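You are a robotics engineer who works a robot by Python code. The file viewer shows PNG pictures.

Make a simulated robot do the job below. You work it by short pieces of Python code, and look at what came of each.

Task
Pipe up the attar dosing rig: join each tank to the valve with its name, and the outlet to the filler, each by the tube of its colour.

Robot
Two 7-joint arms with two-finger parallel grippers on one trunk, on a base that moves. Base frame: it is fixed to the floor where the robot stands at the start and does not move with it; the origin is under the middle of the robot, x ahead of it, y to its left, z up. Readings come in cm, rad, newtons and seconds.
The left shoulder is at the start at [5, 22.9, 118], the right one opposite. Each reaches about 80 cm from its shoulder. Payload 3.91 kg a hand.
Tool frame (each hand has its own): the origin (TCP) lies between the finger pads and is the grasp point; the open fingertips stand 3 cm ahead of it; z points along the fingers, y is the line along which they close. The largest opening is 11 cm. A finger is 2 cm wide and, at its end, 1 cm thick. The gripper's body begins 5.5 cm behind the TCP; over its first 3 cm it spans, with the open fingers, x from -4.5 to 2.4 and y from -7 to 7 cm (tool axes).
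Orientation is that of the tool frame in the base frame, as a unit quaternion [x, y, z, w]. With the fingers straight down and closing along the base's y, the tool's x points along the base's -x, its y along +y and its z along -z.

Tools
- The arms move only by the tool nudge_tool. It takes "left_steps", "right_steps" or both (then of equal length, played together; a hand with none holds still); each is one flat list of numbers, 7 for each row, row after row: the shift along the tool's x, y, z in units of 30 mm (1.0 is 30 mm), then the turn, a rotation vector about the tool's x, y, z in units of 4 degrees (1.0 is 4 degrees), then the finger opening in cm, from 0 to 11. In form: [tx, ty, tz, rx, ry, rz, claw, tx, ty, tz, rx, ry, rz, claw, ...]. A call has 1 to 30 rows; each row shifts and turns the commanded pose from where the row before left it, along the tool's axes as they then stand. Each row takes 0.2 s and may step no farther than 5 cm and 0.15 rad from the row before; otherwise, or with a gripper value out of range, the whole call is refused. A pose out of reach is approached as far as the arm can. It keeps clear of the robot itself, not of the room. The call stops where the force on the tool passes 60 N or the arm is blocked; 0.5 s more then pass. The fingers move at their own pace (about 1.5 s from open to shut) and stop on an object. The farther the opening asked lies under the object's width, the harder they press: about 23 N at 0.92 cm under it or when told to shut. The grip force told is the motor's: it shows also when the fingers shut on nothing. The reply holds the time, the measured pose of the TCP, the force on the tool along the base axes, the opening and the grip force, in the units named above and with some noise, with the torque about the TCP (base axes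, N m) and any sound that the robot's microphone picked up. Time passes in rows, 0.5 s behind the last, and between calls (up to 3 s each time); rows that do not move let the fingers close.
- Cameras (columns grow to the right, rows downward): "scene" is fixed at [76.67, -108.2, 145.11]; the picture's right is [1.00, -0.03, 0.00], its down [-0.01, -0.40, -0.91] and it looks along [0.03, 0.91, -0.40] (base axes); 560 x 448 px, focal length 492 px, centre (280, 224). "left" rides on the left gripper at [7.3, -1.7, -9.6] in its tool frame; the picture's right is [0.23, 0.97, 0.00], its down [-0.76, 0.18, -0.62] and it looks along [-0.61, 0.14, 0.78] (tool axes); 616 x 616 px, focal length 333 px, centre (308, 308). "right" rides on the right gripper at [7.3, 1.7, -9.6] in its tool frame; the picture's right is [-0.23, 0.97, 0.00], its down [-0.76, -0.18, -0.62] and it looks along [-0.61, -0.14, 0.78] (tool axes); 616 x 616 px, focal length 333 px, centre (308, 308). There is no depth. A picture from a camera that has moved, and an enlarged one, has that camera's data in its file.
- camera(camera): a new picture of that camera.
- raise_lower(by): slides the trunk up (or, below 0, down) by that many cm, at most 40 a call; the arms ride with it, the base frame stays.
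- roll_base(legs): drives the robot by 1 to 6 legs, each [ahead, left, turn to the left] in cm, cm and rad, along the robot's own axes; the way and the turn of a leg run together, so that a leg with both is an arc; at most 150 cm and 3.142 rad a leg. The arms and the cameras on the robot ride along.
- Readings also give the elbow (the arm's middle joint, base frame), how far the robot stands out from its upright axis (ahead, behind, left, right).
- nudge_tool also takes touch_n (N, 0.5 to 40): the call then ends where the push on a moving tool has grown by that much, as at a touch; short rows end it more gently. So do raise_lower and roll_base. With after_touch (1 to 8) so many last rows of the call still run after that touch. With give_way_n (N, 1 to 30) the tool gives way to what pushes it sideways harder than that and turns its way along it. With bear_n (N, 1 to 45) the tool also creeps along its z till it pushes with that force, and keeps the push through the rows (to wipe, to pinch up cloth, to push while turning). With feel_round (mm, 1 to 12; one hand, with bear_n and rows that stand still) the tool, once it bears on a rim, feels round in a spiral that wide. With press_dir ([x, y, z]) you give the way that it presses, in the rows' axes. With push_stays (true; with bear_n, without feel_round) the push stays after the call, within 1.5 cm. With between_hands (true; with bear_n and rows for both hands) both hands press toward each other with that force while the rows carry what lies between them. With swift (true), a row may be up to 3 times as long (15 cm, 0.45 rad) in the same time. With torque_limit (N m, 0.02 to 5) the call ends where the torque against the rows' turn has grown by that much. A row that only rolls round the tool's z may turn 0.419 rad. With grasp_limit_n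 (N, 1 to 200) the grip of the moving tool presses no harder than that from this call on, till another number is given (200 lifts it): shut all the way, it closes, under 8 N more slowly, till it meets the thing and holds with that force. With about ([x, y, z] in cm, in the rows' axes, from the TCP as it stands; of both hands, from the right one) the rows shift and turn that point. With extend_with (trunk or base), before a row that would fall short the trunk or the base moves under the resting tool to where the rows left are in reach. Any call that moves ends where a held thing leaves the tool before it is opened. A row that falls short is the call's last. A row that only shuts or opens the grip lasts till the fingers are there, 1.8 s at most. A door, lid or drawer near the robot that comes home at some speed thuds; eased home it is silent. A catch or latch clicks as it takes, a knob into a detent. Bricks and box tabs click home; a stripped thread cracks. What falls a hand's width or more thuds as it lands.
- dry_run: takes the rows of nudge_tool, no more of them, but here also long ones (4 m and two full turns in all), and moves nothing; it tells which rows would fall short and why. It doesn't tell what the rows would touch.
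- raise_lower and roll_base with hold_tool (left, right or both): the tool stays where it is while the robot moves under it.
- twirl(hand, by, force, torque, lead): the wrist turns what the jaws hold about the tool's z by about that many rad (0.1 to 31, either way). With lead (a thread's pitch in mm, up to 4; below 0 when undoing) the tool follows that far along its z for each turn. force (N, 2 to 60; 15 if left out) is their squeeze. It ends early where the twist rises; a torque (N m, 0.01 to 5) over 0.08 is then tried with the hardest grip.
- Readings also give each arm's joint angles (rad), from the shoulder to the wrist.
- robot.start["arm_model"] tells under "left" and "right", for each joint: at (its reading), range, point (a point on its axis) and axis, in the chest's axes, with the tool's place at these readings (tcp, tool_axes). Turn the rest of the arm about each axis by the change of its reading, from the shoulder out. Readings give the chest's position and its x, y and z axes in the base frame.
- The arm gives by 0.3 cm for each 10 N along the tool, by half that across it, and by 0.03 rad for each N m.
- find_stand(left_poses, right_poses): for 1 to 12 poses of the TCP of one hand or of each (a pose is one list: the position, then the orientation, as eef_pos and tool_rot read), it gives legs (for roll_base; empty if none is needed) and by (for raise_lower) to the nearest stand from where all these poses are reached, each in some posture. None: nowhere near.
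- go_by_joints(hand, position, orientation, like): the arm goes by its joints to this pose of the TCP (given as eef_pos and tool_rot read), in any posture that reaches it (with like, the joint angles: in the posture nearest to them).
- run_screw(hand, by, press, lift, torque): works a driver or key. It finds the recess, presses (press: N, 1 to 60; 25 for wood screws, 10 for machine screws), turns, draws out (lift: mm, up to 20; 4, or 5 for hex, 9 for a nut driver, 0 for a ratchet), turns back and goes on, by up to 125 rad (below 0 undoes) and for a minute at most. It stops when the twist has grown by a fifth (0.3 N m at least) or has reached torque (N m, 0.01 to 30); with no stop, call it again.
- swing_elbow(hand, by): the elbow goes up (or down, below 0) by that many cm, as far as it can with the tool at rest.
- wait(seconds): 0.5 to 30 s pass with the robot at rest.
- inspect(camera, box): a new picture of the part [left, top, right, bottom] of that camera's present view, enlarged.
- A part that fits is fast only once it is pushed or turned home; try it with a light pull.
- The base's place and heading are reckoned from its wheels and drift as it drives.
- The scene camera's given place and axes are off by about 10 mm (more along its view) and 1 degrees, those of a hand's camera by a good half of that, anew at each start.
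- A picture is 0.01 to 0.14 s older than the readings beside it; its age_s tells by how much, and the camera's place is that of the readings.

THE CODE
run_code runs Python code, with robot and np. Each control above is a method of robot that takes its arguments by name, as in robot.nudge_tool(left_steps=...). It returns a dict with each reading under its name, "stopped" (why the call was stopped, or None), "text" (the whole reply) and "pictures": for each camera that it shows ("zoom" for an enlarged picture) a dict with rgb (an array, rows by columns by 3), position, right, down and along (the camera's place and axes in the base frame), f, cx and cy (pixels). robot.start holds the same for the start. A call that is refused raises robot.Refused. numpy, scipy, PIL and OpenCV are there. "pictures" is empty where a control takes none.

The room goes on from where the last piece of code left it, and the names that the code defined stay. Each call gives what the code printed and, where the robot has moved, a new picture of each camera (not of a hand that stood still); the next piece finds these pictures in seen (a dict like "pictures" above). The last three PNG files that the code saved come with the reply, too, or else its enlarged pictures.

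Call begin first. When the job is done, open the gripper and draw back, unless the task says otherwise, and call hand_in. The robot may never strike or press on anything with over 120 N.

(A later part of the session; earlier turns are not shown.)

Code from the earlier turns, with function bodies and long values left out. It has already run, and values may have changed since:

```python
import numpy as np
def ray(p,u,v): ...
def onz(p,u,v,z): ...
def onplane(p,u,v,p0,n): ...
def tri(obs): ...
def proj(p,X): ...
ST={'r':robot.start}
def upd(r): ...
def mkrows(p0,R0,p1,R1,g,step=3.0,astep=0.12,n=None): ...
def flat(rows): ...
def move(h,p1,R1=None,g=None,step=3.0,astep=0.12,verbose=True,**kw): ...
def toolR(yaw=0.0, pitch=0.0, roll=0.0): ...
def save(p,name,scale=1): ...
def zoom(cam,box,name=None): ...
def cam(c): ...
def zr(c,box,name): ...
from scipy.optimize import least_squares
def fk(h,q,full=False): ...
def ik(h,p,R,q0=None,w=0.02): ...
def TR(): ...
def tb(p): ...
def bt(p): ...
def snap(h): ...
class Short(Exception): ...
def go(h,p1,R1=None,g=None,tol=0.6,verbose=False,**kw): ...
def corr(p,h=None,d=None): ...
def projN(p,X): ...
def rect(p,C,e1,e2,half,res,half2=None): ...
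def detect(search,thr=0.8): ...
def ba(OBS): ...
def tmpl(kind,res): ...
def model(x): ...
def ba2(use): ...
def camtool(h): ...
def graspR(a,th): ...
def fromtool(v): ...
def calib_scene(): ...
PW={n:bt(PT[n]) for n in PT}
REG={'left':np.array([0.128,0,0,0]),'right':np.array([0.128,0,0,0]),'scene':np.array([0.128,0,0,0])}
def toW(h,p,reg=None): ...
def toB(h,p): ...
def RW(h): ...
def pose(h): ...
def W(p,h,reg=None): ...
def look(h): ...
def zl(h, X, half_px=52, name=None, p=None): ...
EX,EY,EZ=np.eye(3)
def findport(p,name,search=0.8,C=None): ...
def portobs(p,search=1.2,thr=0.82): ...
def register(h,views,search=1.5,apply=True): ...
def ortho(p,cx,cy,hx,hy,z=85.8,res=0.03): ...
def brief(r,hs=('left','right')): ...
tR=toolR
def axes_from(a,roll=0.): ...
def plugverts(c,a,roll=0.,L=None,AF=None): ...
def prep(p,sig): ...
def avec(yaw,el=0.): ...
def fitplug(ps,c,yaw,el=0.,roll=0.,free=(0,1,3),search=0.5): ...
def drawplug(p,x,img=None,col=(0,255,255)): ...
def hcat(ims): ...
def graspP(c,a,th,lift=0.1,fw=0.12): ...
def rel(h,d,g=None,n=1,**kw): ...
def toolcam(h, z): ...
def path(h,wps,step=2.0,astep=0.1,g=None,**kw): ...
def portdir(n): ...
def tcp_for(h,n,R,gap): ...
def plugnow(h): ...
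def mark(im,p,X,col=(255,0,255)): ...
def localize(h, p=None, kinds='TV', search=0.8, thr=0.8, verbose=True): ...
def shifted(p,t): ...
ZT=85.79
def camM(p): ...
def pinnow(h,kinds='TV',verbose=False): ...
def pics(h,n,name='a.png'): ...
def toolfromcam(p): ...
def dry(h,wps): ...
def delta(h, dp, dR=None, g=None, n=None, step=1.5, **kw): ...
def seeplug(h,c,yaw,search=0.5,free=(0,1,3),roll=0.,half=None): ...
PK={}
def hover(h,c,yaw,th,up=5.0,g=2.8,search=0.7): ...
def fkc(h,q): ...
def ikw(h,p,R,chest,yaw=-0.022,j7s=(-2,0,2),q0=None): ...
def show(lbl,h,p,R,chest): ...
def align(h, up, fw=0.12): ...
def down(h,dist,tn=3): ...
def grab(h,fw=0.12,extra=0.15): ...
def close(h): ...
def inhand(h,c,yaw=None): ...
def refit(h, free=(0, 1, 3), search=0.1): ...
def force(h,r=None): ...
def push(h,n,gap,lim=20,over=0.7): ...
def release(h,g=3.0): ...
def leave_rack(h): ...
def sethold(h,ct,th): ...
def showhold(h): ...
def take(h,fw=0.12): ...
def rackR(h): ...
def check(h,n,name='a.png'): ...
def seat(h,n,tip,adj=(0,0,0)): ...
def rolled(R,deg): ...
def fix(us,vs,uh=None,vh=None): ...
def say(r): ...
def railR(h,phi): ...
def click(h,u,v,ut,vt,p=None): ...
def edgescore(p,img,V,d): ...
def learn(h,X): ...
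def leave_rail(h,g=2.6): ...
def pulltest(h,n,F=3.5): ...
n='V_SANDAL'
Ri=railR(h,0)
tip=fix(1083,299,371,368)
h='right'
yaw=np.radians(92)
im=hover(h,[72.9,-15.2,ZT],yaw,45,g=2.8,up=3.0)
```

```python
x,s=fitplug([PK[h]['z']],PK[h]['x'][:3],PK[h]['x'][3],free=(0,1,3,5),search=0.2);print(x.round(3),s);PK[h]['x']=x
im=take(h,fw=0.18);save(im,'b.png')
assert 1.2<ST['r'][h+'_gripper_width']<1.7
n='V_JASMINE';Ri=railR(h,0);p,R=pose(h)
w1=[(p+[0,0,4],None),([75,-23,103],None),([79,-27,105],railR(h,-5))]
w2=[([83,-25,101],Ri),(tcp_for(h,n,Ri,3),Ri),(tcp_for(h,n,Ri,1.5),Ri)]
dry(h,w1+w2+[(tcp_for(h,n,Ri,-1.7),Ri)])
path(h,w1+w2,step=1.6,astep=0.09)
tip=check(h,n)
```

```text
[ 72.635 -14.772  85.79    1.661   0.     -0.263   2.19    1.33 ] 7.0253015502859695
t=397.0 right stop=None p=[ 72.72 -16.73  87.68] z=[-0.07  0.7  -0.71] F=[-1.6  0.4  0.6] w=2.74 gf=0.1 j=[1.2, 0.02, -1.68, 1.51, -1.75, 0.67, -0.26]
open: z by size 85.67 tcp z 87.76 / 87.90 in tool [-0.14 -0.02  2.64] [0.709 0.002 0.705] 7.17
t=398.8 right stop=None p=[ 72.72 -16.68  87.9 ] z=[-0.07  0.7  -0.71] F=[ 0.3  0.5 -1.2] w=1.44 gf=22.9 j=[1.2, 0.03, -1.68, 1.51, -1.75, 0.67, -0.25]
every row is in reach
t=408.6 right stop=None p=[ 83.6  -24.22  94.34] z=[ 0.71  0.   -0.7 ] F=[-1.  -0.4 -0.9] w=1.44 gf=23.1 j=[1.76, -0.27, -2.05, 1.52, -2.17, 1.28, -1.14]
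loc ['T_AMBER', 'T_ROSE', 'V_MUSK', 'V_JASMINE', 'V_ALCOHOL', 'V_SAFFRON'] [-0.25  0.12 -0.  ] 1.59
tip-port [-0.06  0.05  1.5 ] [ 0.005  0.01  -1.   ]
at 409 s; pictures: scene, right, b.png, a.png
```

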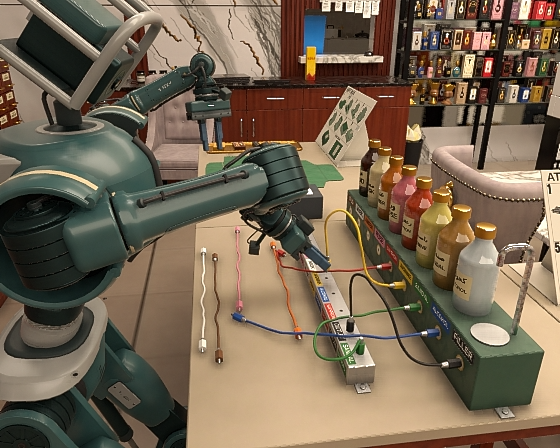

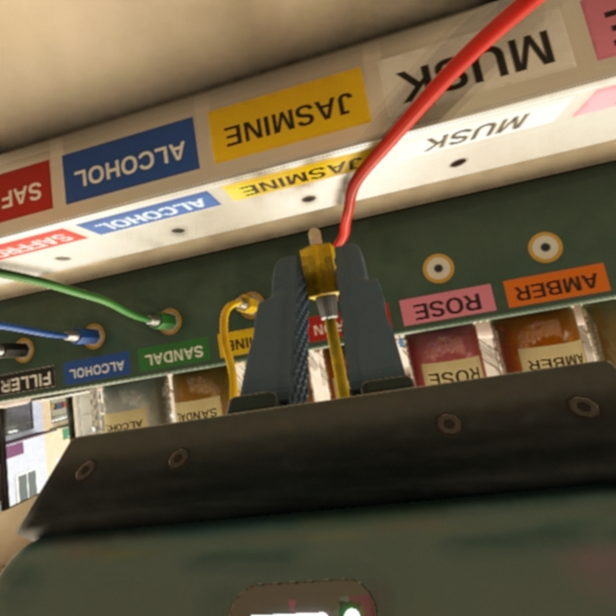

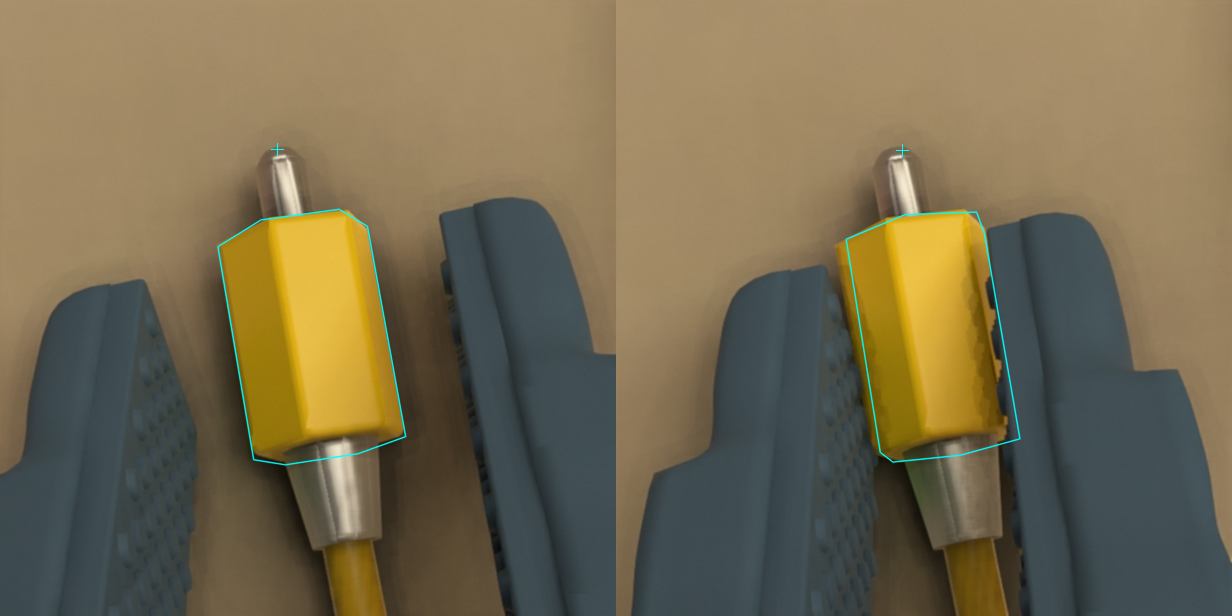

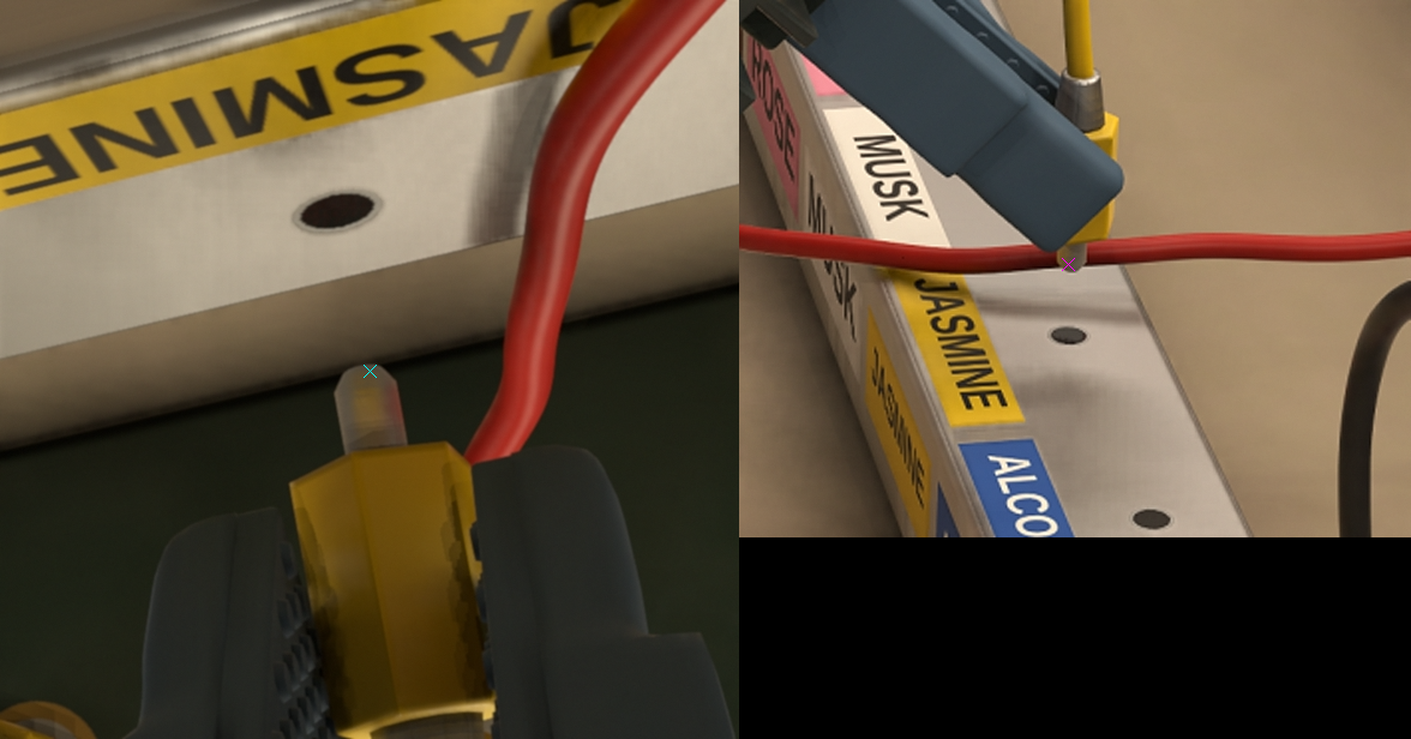

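```python
tip=fix(1071,266,366,366);learn(h,tip)
delta(h,PW[n]+0.25*EZ-tip,n=3)
r=delta(h,[0,4.2,0],n=8,touch_n=4);say(r)
r=delta(h,[0,-4.2,0.2],n=8);say(r)
tip=check(h,n)
```

```text
fixed [ 0.03 -0.02 -0.04] [0.02 0.02]
loc ['T_AMBER', 'T_ROSE', 'V_MUSK', 'V_JASMINE', 'V_ALCOHOL', 'V_SAFFRON'] [-0.17 -0.03 -0.13] 2.26
tip-port [ 0.03 -0.11  0.42] [ 0.005  0.007 -1.   ]
at 415 s; pictures: scene, right, a.png
```

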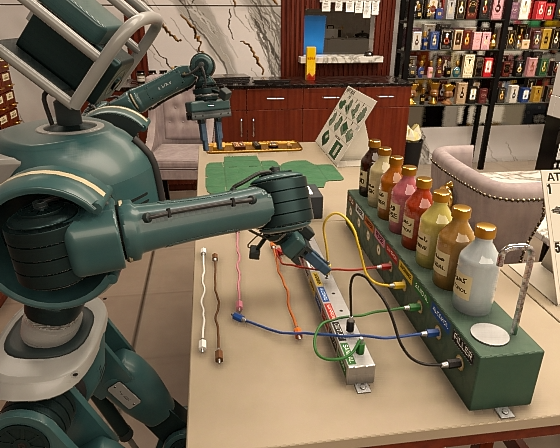

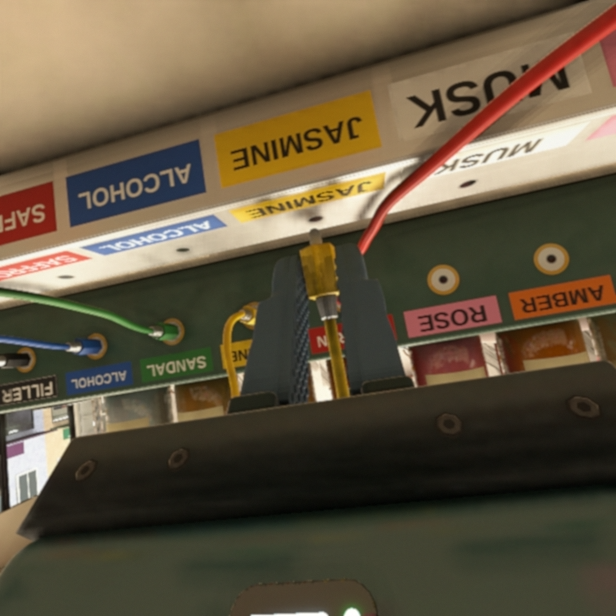

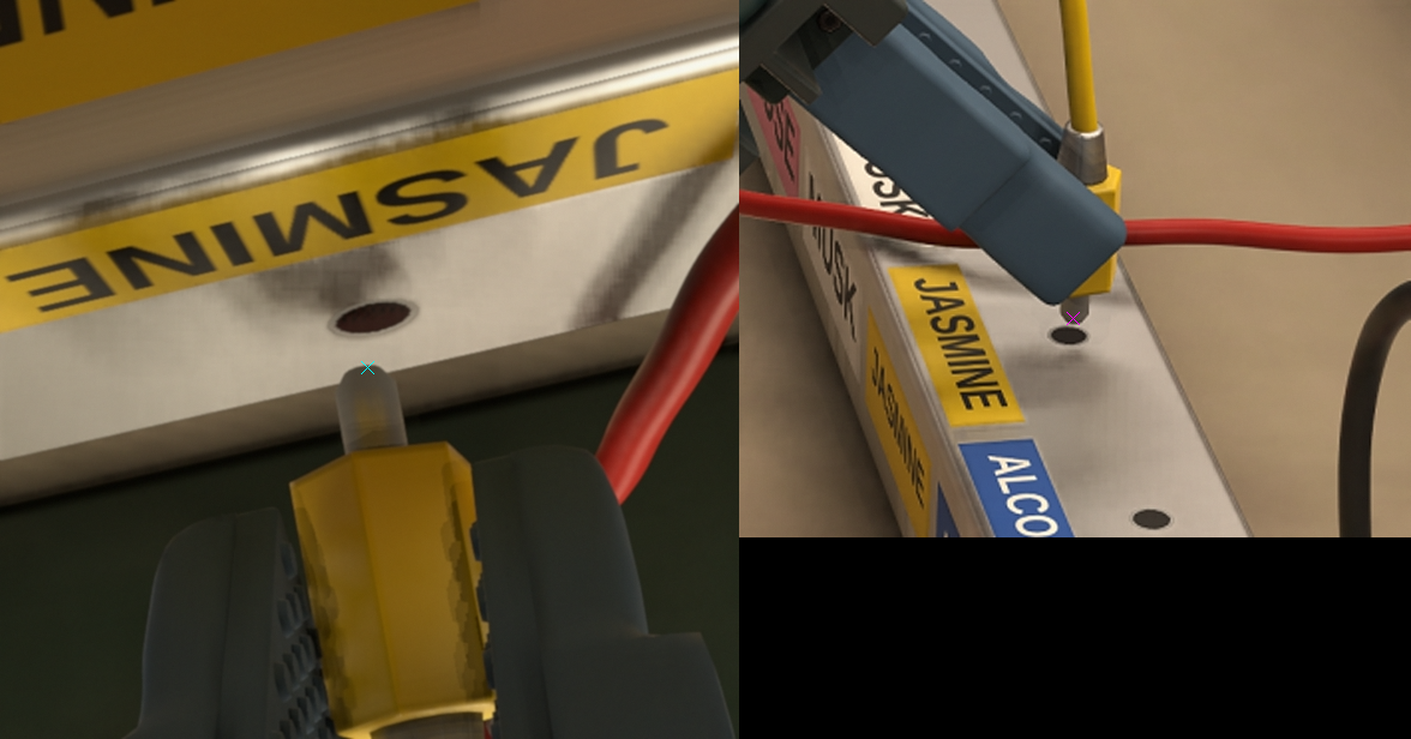

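```python
if seat(h,n,tip,(0.02,0,0)):
    release(h,2.4);p,R=pose(h)
    path(h,[(p+[-3,0,2],None),(p+[-8,0,13],None)],step=1.2)
    save(zoom('scene',[220,170,500,394]),'b.png',1.3)
```

```text
travel 1.59 (seat at 1.37) F=[-0.9 -0.7  9.6]
  >> heard: snap
pull 6.3 N, moved 0.04
V_JASMINE seated
t=426.2 right stop=None p=[ 75.61 -24.33 104.78] z=[ 0.71 -0.01 -0.7 ] F=[ 0.1  0.3 -0.8] w=2.43 gf=0.1 j=[1.84, -0.21, -1.71, 1.78, -2.08, 1.65, -1.15]
at 426 s; pictures: scene, right, a.png, b.png
```

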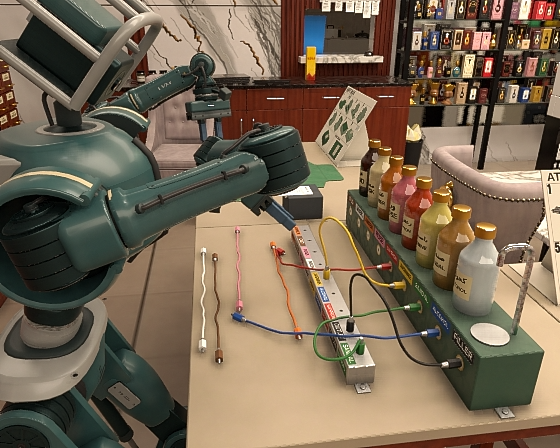

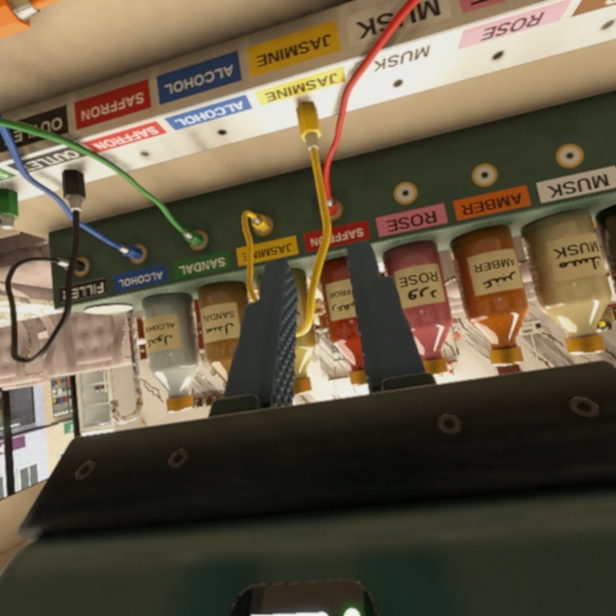

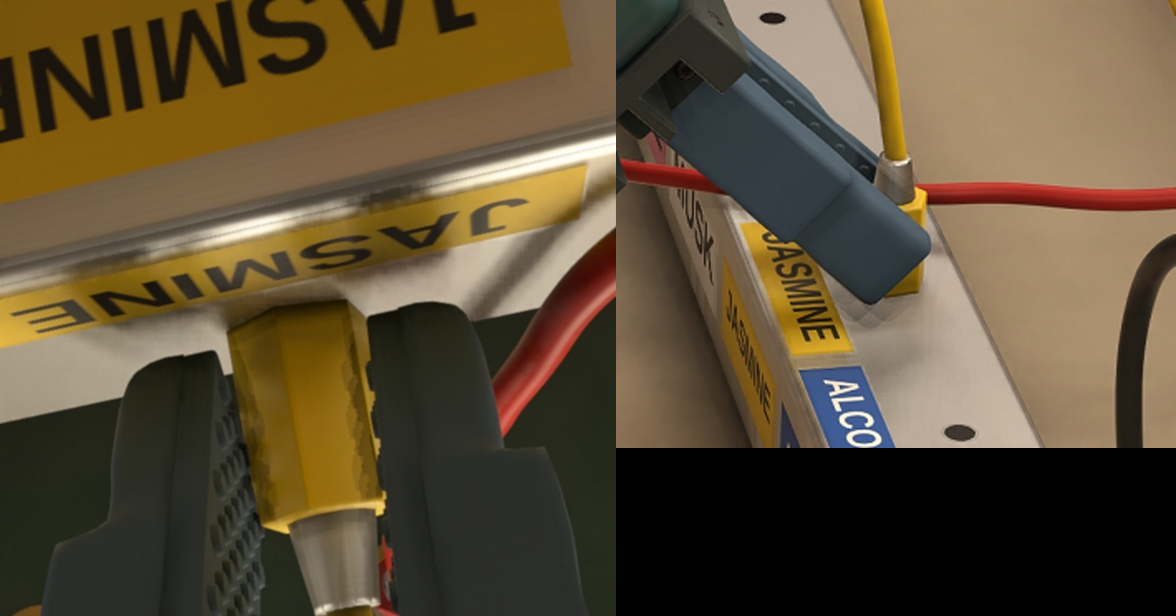

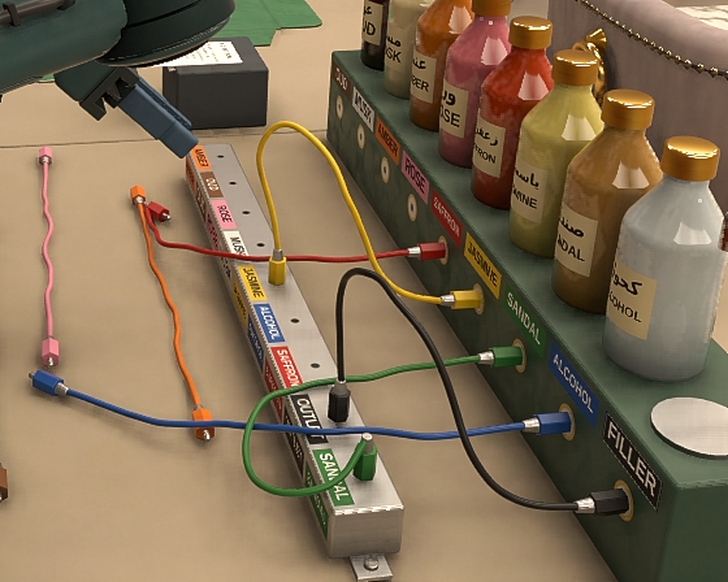

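```python
path('right',[([70,-45,112],tR(0,20,30)),([64,-66,110],tR(0,5,80))],g=2.8)
r=upd(robot.roll_base(legs=[[0,15,0]]));print(r['stopped'],toW('left',r['chest position']))
def reg_t(h,views,search=1.5):
    obs=[(p['raw'],o) for p in views for o in portobs(W(p['raw'],h),search)]
    def ff(t): return np.concatenate([projN(W(raw,h,np.r_[REG[h][0],t]),PW[o[0]])-o[1] for raw,o in obs])
    s=least_squares(ff,REG[h][1:],loss='soft_l1',f_scale=0.7)
    print(h,len(obs),'reg',s.x.round(3),'rms',np.sqrt((s.fun**2).mean()).round(2))
    for k in('left','right'): REG[k]=np.r_[REG[h][0],s.x]
go('left',[76,6,108],graspR(avec(-1.0),60),g=9,verbose=True);vl=[look('left')]
go('left',[82,0,104],graspR(avec(-0.2),52),verbose=True);vl.append(look('left'));reg_t('left',vl)
save(ortho(W(vl[0]['raw'],'left'),76,-4,14,16,res=0.03),'a.png')
```

```text
t=431.2 right stop=None p=[ 64.05 -66.07 109.98] z=[ 0.08  0.   -1.  ] F=[-0.4 -0.   0.3] w=2.82 gf=0.1 j=[1.77, 1.4, -1.25, 2.44, -1.22, 1.82, -0.69]
None [ 37.22381937 -22.25370243 117.26      ]
t=435.9 left stop=None p=[ 75.8    6.04 107.76] z=[ 0.27 -0.42 -0.87] F=[0.3 0.7 0.1] w=8.97 gf=0.0 j=[1.46, 1.52, -1.21, 2.18, -1.28, 1.28, -0.31]
t=438.4 left stop=None p=[ 82.16  -0.03 104.13] z=[ 0.6  -0.12 -0.79] F=[ 0.6 -0.4 -0.7] w=8.97 gf=0.1 j=[1.36, 1.2, -1.28, 2.32, -2.1, 1.3, 0.98]
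left 11 reg [-0.068 -0.137 -0.103] rms 0.26
at 438 s; pictures: scene, right, left, a.png
```

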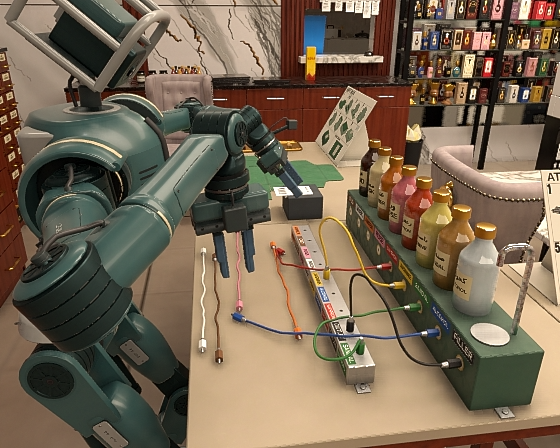

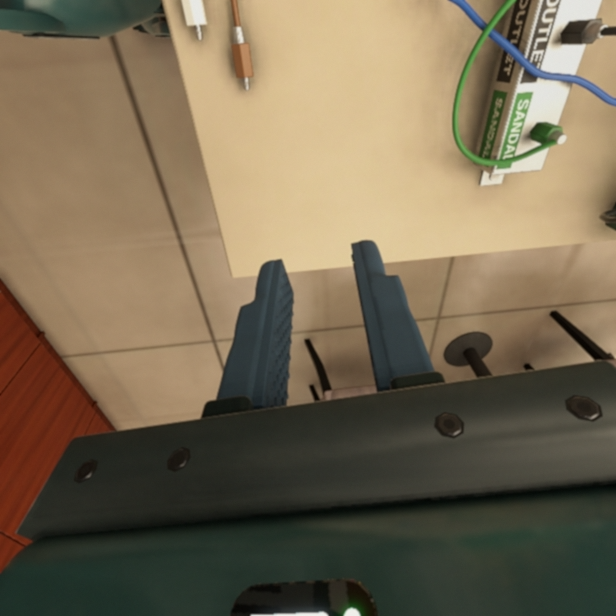

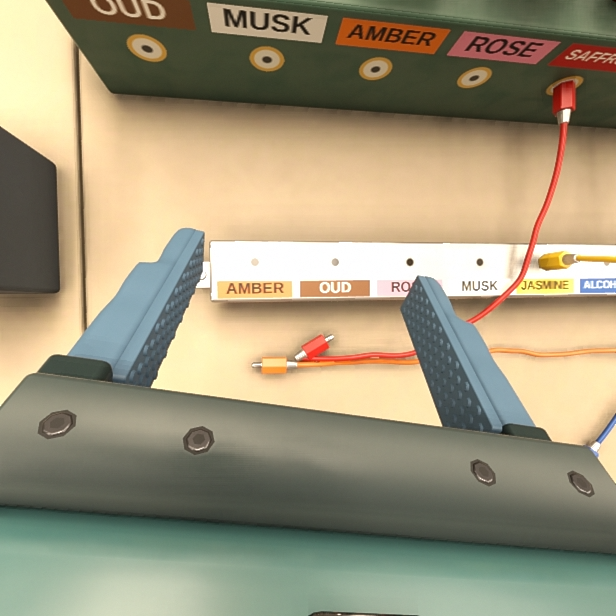

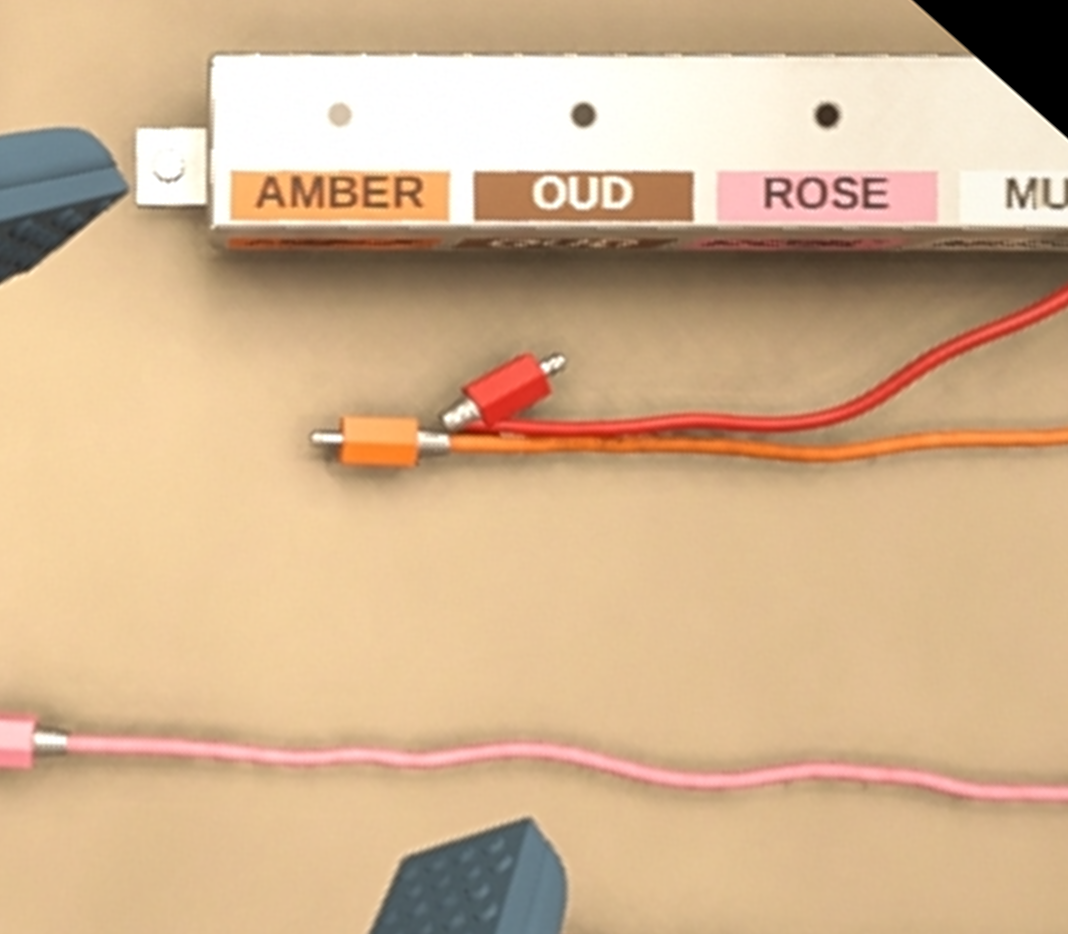

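```python
h='left';Rv=graspR(EX,90)
path(h,[([79.3,1.0,93],Rv)],g=0.0);delta(h,[0,0,0],n=1)
p=pose(h)[0];r=down(h,p[2]-88.2);brief(r,[h])
r=delta(h,[-4.8,0,0],n=8,touch_n=6);say(r)
r=delta(h,[0.8,0,3.0],n=3)
z1=look(h)
go(h,[79.7,-7.3,91.2],Rv);r=down(h,pose(h)[0][2]-88.2);brief(r,[h])
r=delta(h,[0.2,3.0,0],n=6,touch_n=6);say(r);z2=look(h)
r=delta(h,[0.2,2.6,0],n=6,touch_n=6);say(r)
r=delta(h,[0,-0.8,4],n=3)
go(h,[76,-2,102],graspR(EX,65),g=9)
v=look(h);save(hcat([z1['rgb'],z2['rgb']]),'b.png');save(ortho(v,76,-4,14,16,res=0.035),'a.png')
```

```text
t=440.4 left stop=None p=[79.35  1.18 93.1 ] z=[-0.  0. -1.] F=[-0.1 -0.4  0.4] w=0.01 gf=11.9 j=[1.26, 0.99, -1.38, 1.97, -1.75, 1.58, 0.99]
t=444.8 left stop=None p=[79.21  0.9  88.01] z=[-0.  0. -1.] F=[0.2 0.5 1.5] w=0.01 gf=12.5 j=[1.2, 0.97, -1.46, 1.93, -1.83, 1.47, 0.99]
t=452.0 left stop=None p=[79.56 -7.16 88.13] z=[ 0. -0. -1.] F=[0.1 0.7 2. ] w=0.01 gf=11.6 j=[1.2, 0.74, -1.46, 1.88, -1.88, 1.51, 1.16]
  >> stopped in row 3 (left hand): the force on the tool changed by as much as was asked; the commanded pose now lies on the row's line, as far along as the tool got
  >> stopped in row 3 (left hand): the force on the tool changed by as much as was asked; the commanded pose now lies on the row's line, as far along as the tool got
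at 456 s; pictures: scene, left, b.png, a.png
```

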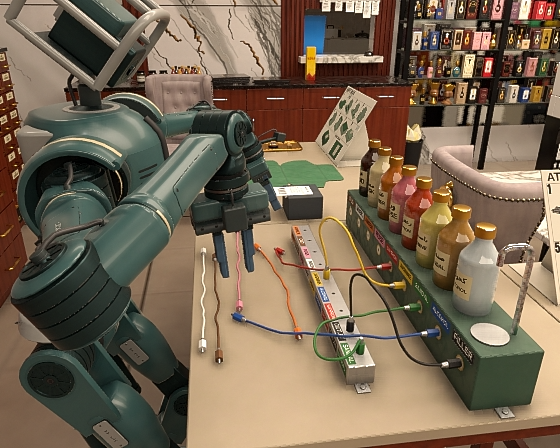

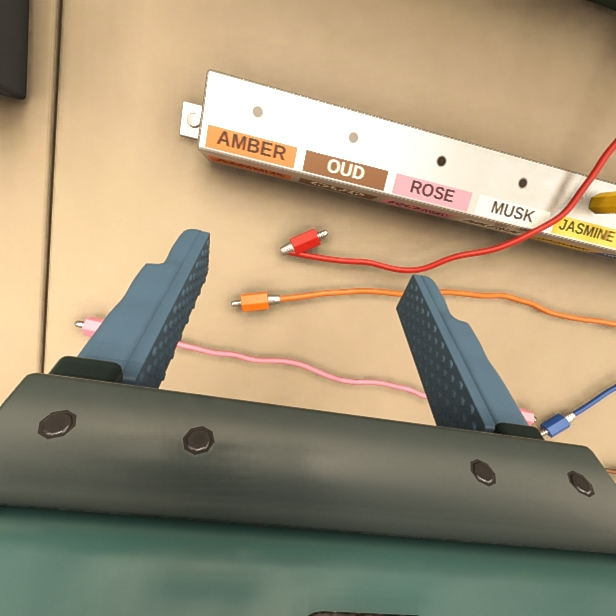

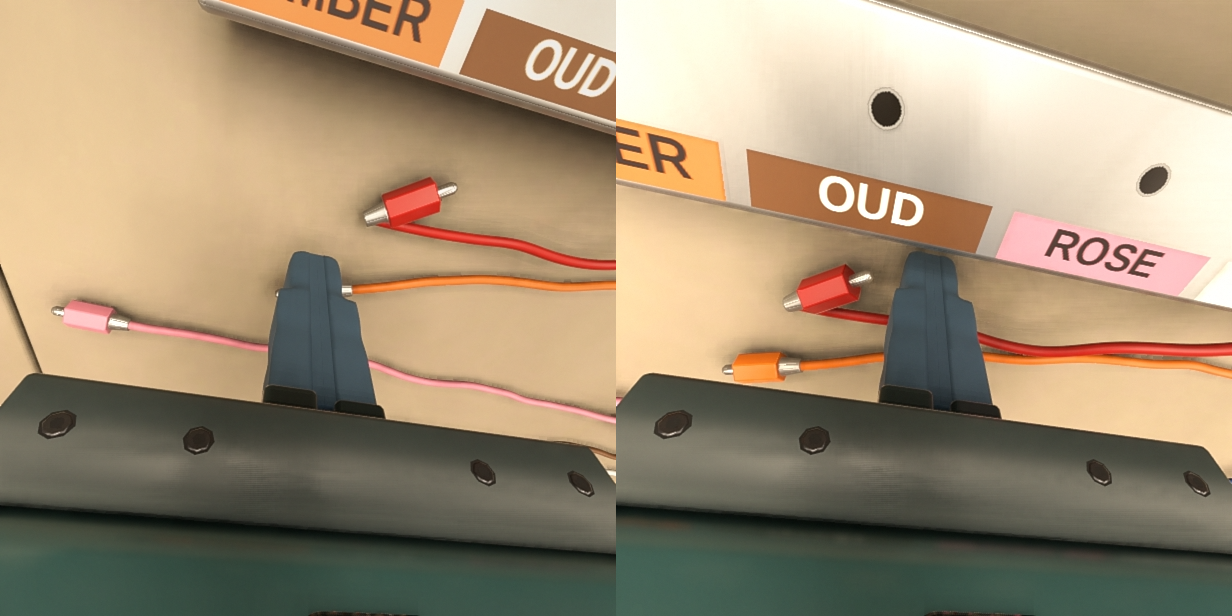

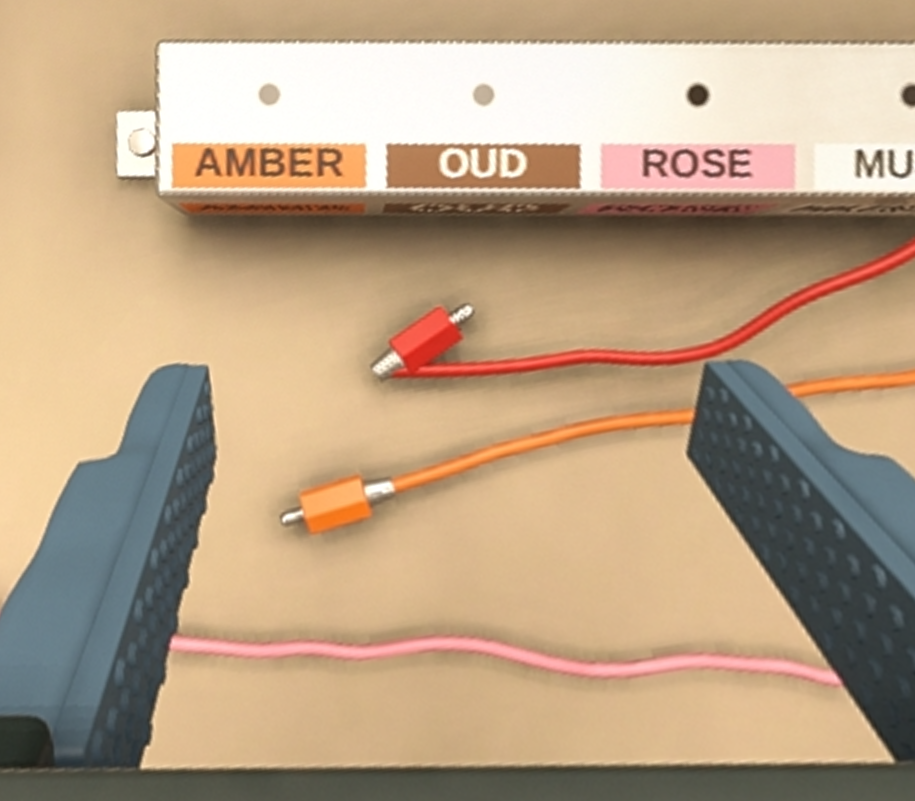

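```python
go(h,[79.7,-7.3,92],Rv,g=0.0);delta(h,[0,0,0],n=1);r=down(h,pose(h)[0][2]-88.45);brief(r,[h])
r=delta(h,[0.2,3.0,0],n=6,touch_n=6);say(r);z2=look(h)
r=delta(h,[0.2,2.6,0],n=6,touch_n=6);say(r)
r=delta(h,[0,-0.8,4],n=3)
go(h,[76,-2,102],graspR(EX,65),g=9)
v=look(h);save(hcat([z2['rgb'],ortho(v,76,-4,12,14,res=0.04)]),'a.png')
```

```text
t=461.4 left stop=None p=[79.7  -7.27 88.47] z=[-0.   -0.01 -1.  ] F=[-0.4 -0.2 -0.3] w=0.0 gf=16.8 j=[1.18, 0.73, -1.44, 1.88, -1.88, 1.53, 1.16]
at 467 s; pictures: scene, a.png
```

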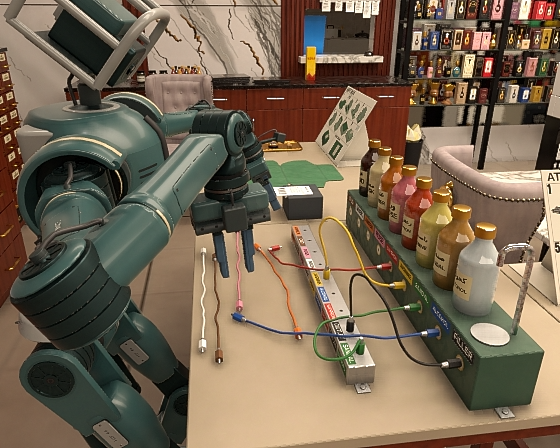

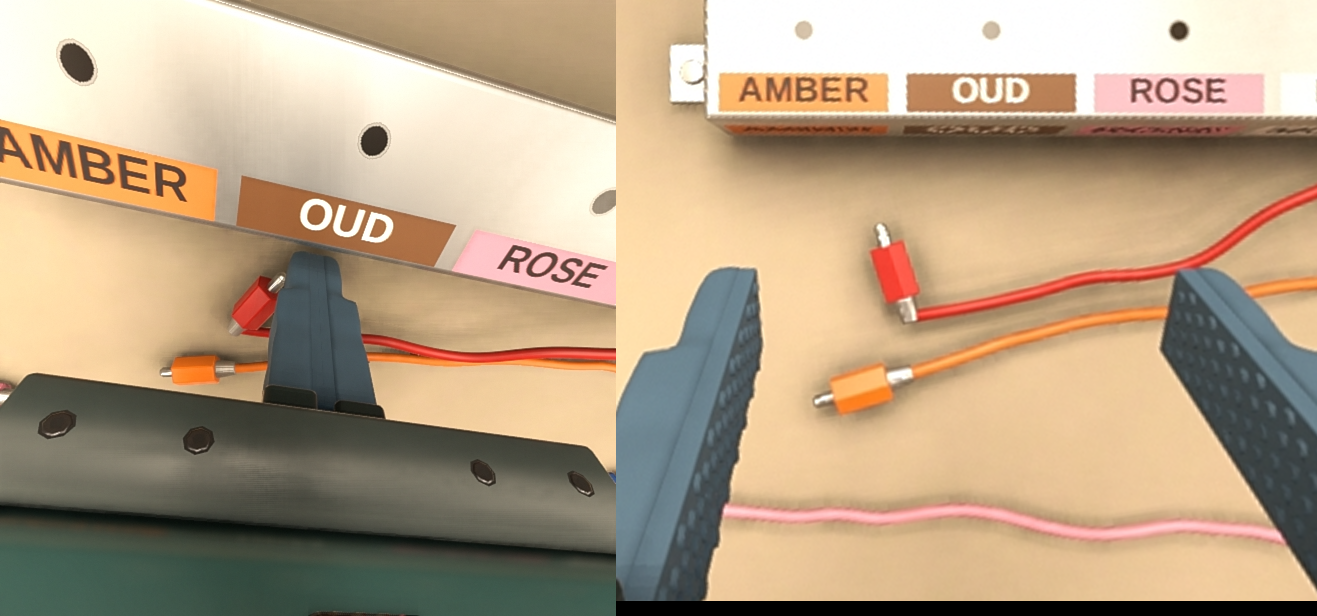

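```python
go(h,[79.2,-3.4,92],Rv,g=0.0);delta(h,[0,0,0],n=1);r=down(h,pose(h)[0][2]-88.45);brief(r,[h])
r=delta(h,[-0.4,2.6,0],n=6,touch_n=6);say(r)
r=delta(h,[-1.3,1.8,0],n=5,touch_n=6);say(r)
r=delta(h,[0.5,-0.5,4],n=3)
go(h,[76,-2,102],graspR(EX,65),g=9)
v=look(h);save(ortho(v,76,-4,12,14,res=0.04),'a.png')
path(h,[([70,16,112],graspR(avec(-0.6),70)),([64,28,112],graspR(avec(-1.2),80))],g=2.8)
```

```text
t=471.6 left stop=None p=[79.35 -3.34 88.51] z=[ 0. -0. -1.] F=[-0.5  0.5  0.6] w=0.01 gf=17.8 j=[1.2, 0.86, -1.45, 1.93, -1.85, 1.5, 1.09]
t=481.8 left stop=None p=[ 64.15  28.   112.12] z=[ 0.06 -0.16 -0.98] F=[ 0.3  0.5 -0.2] w=2.78 gf=0.1 j=[1.49, 1.91, -1.09, 1.91, -1.24, 1.86, -1.09]
at 482 s; pictures: scene, left, a.png
```

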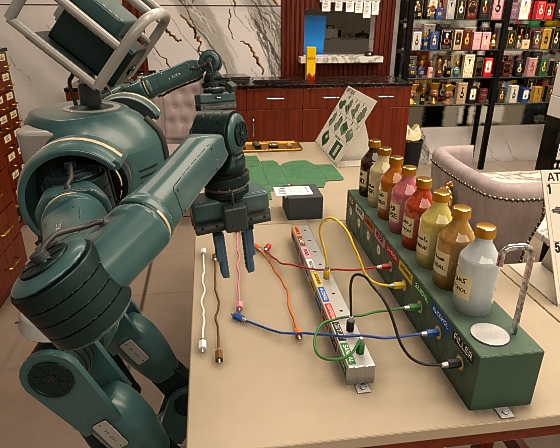

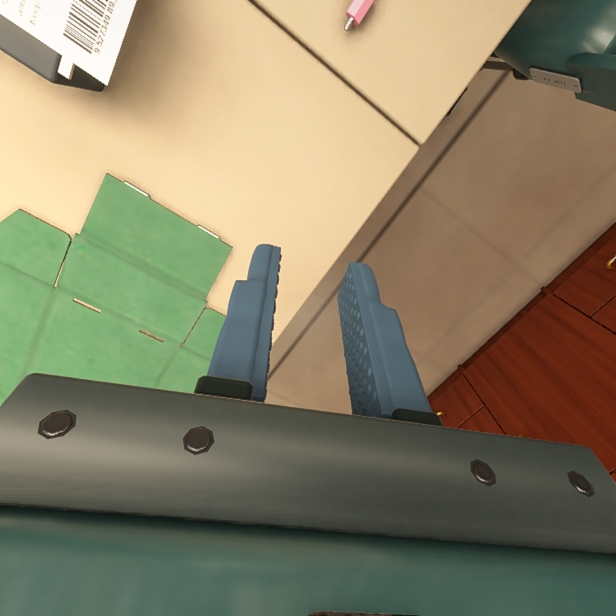

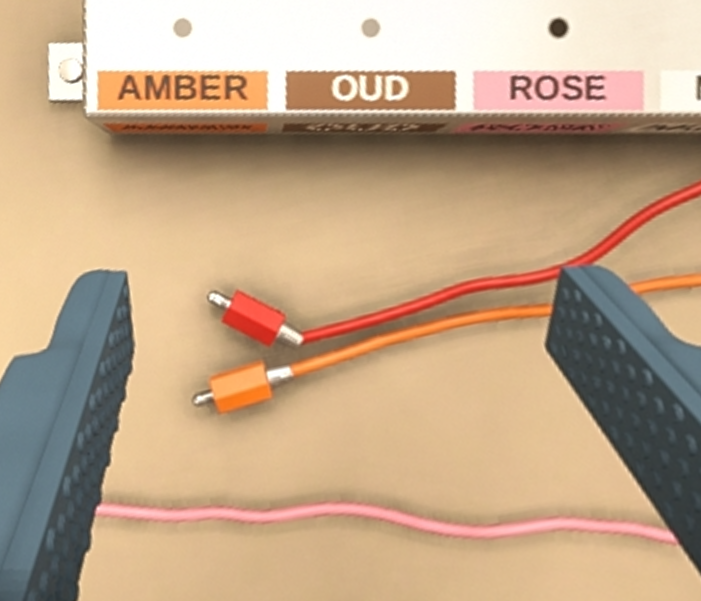

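```python
path(h,[([70,14,106],graspR(avec(-0.6),80)),([74.0,2.7,92],Rv)],g=0.0);delta(h,[0,0,0],n=1)
go(h,[74.0,2.7,91],Rv);z1=look(h)
r=down(h,pose(h)[0][2]-88.45);brief(r,[h])
r=delta(h,[-1.3,0,0],n=3,touch_n=6);say(r)
r=delta(h,[-0.5,-1.5,0],n=3,touch_n=6);say(r)
r=delta(h,[-1.3,-0.7,0],n=3,touch_n=6);say(r)
r=delta(h,[0.4,0.4,4],n=3)
go(h,[74,-2,102],graspR(EX,65),g=9)
v=look(h);save(hcat([z1['rgb'],ortho(v,76,-4,12,14,res=0.04)]),'a.png')
path(h,[([70,16,112],graspR(avec(-0.6),70)),([64,28,112],graspR(avec(-1.2),80))],g=2.8)
```

```text
t=486.1 left stop=None p=[74.08  2.65 91.84] z=[-0.  0. -1.] F=[-0.9  0.   0.7] w=0.0 gf=18.6 j=[1.16, 1.13, -1.35, 2.17, -1.8, 1.54, 1.04]
t=489.5 left stop=None p=[73.91  2.82 88.3 ] z=[-0.    0.01 -1.  ] F=[-0.  -0.2  0.1] w=0.0 gf=18.7 j=[1.09, 1.12, -1.4, 2.13, -1.89, 1.47, 1.04]
t=499.3 left stop=None p=[ 63.94  28.   112.14] z=[ 0.06 -0.16 -0.99] F=[ 0.  -0.4 -0.3] w=2.77 gf=0.0 j=[1.44, 1.92, -1.06, 1.91, -1.23, 1.85, -1.1]
at 499 s; pictures: scene, a.png
```

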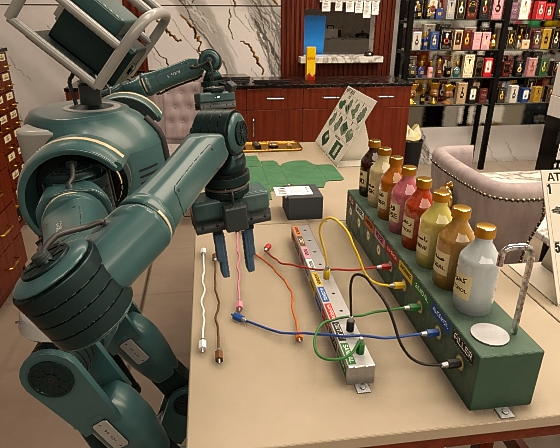

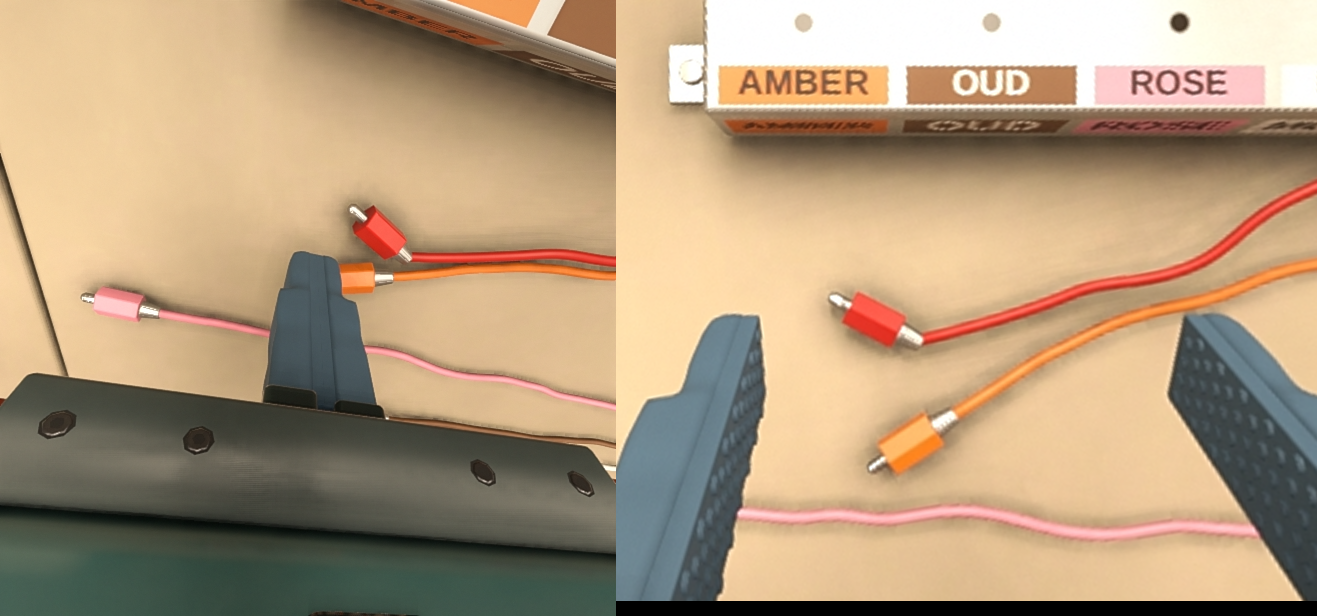

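```python
h='right';yaw=np.radians(63)
w=[([70,-36,110],graspR(avec(np.radians(85)),70)),([73,-10,102],graspR(avec(yaw),47))]
dry(h,w+[(graspP([75.2,-0.3,ZT],avec(yaw),47),None)])
path(h,w,g=2.8)
im=hover(h,[75.2,-0.3,ZT],yaw,47,g=2.8,up=3.0);save(im,'a.png');print(toW(h,ST['r']['right_elbow']))
```

```text
every row is in reach
t=504.3 right stop=None p=[ 73.07  -9.83 102.08] z=[ 0.31  0.6  -0.73] F=[ 0.5 -0.2  1. ] w=2.82 gf=0.0 j=[1.41, 0.23, -1.49, 2.06, -2.2, 1.12, 0.79]
t=506.2 right stop=None p=[74.26 -1.94 90.96] z=[ 0.31  0.61 -0.73] F=[ 0.2 -0.4  0.4] w=2.82 gf=0.1 j=[1.2, -0.01, -1.66, 1.7, -2.45, 0.94, 0.78]
plug [75.286 -0.463 85.79   1.09 ] 6.39
[ 70.460441   -43.66448074 106.47348082]
at 506 s; pictures: scene, right, a.png
```

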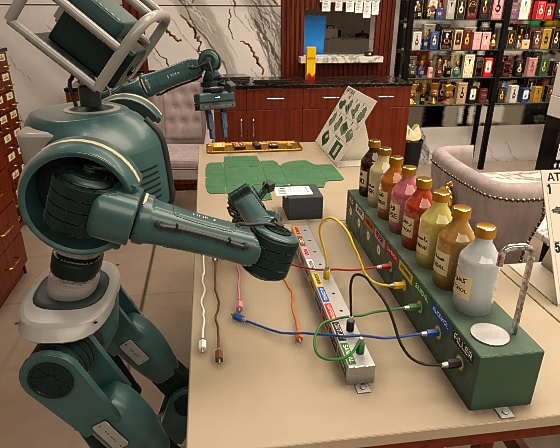

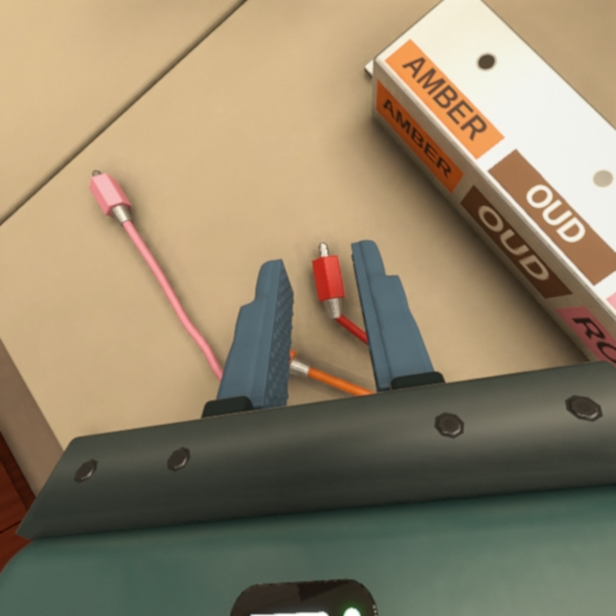

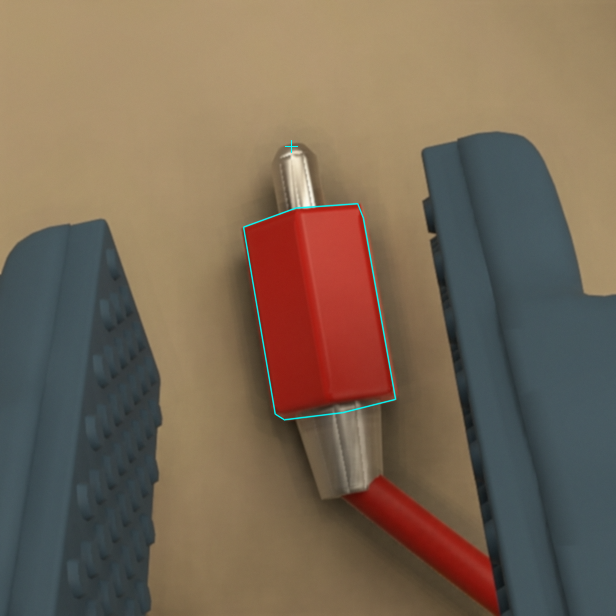

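```python
im=take(h,fw=0.18);save(im,'b.png')
assert 1.2<ST['r'][h+'_gripper_width']<1.7
n='V_SAFFRON';Ri=railR(h,0);p,R=pose(h)
w1=[(p+[0,0,4],None),([75,-10,102],graspR(avec(np.radians(100)),47)),([73,-22,105],railR(h,-25)),([74,-37,104],Ri)]
w2=[([82,-37.5,101],Ri),(tcp_for(h,n,Ri,3),Ri)]
dry(h,w1+w2+[(tcp_for(h,n,Ri,-1.7),Ri)])
path(h,w1+w2,step=1.6,astep=0.09)
save(zoom('scene',[240,200,460,376]),'a.png',1.3)
```

```text
t=508.9 right stop=stopped in row 5 (right hand): the force on the tool changed by as much as was asked; the commanded pose now lies on the row's line, as far along as the tool got p=[74.48 -2.1  87.99] z=[ 0.31  0.61 -0.73] F=[ 0.8 -0.4  0.5] w=2.82 gf=0.1 j=[1.15, -0.01, -1.71, 1.65, -2.51, 0.88, 0.79]
open: z by size 86.23 tcp z 88.13 / 88.13 in tool [-0.21  0.02  3.  ] [0.733 0.008 0.681] 6.3
t=510.7 right stop=None p=[74.58 -2.05 88.15] z=[ 0.31  0.61 -0.73] F=[0.6 0.2 0.8] w=1.46 gf=23.5 j=[1.16, -0.01, -1.71, 1.64, -2.5, 0.89, 0.79]
right hand would fall short: row 10 (row 10: joint 4 at its end (1 is at the shoulder); short by 3.9 cm and 0.105 rad; another posture of the arm reaches the last pose; with extend_with the robot looks for a place from which the rows are in reach)
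clock: 519.5
left_eef_pos: [59.73, 35.86, 112.08]
left_tool_rot: [0.856, -0.51, 0.073, 0.043]
left_force: [0.0, -0.9, 1.1]
left_wrist_torque: [-0.04, -0.03, -0.01]
left_gripper_width: 2.77
left_finger_force: 0.1
left_joint angles: [1.419, 1.927, -1.044, 1.909, -1.225, 1.838, -1.101]
left_elbow: [30.65, 34.68, 120.42]
right_eef_pos: [77.13, -23.5, 104.05]
right_tool_rot: [-0.004, 0.916, -0.002, 0.402]
right_force: [-0.1, -0.5, -0.2]
right_wrist_torque: [0.0, -0.01, 0.0]
right_gripper_width: 1.46
right_finger_force: 23.2
right_joint angles: [2.173, 0.367, -2.107, 2.51, -2.149, 1.459, -0.829]
right_elbow: [72.74, -46.56, 133.9]
right hand out of reach, approached as far as the arm can: row 9 (row 9: joint 4 at its end (1 is at the shoulder); short by 0.9 cm and 0.017 rad)
right joints allow a turn about the tool's z of: [4.189, -2.618]
trunk travel left (down, up): [-40.0, 10.3]
robot x, y, heading: [39.53, -17.29, 0.102]
stands out: [39.6, 29.5, 59.1, 39.6]
chest position: [39.61, -17.22, 117.98]
chest axes: [[0.9946, 0.1042, 0.0], [-0.1042, 0.9946, -0.0003], [0.0, 0.0003, 1.0]]
stops so far: 1
Traceback (most recent call last):
  File "code94", line 8, in <module>
    path(h,w1+w2,step=1.6,astep=0.09)
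    ~~~~^^^^^^^^^^^^^^^^^^^^^^^^^^^^^
  File "code30", line 11, in path
    if r['stopped'] or 'out of reach' in r['text']: print(r['text']);raise Short('path')
                                                                     ^^^^^^^^^^^^^^^^^^^
Short: path
at 519 s; pictures: scene, right, b.png
```

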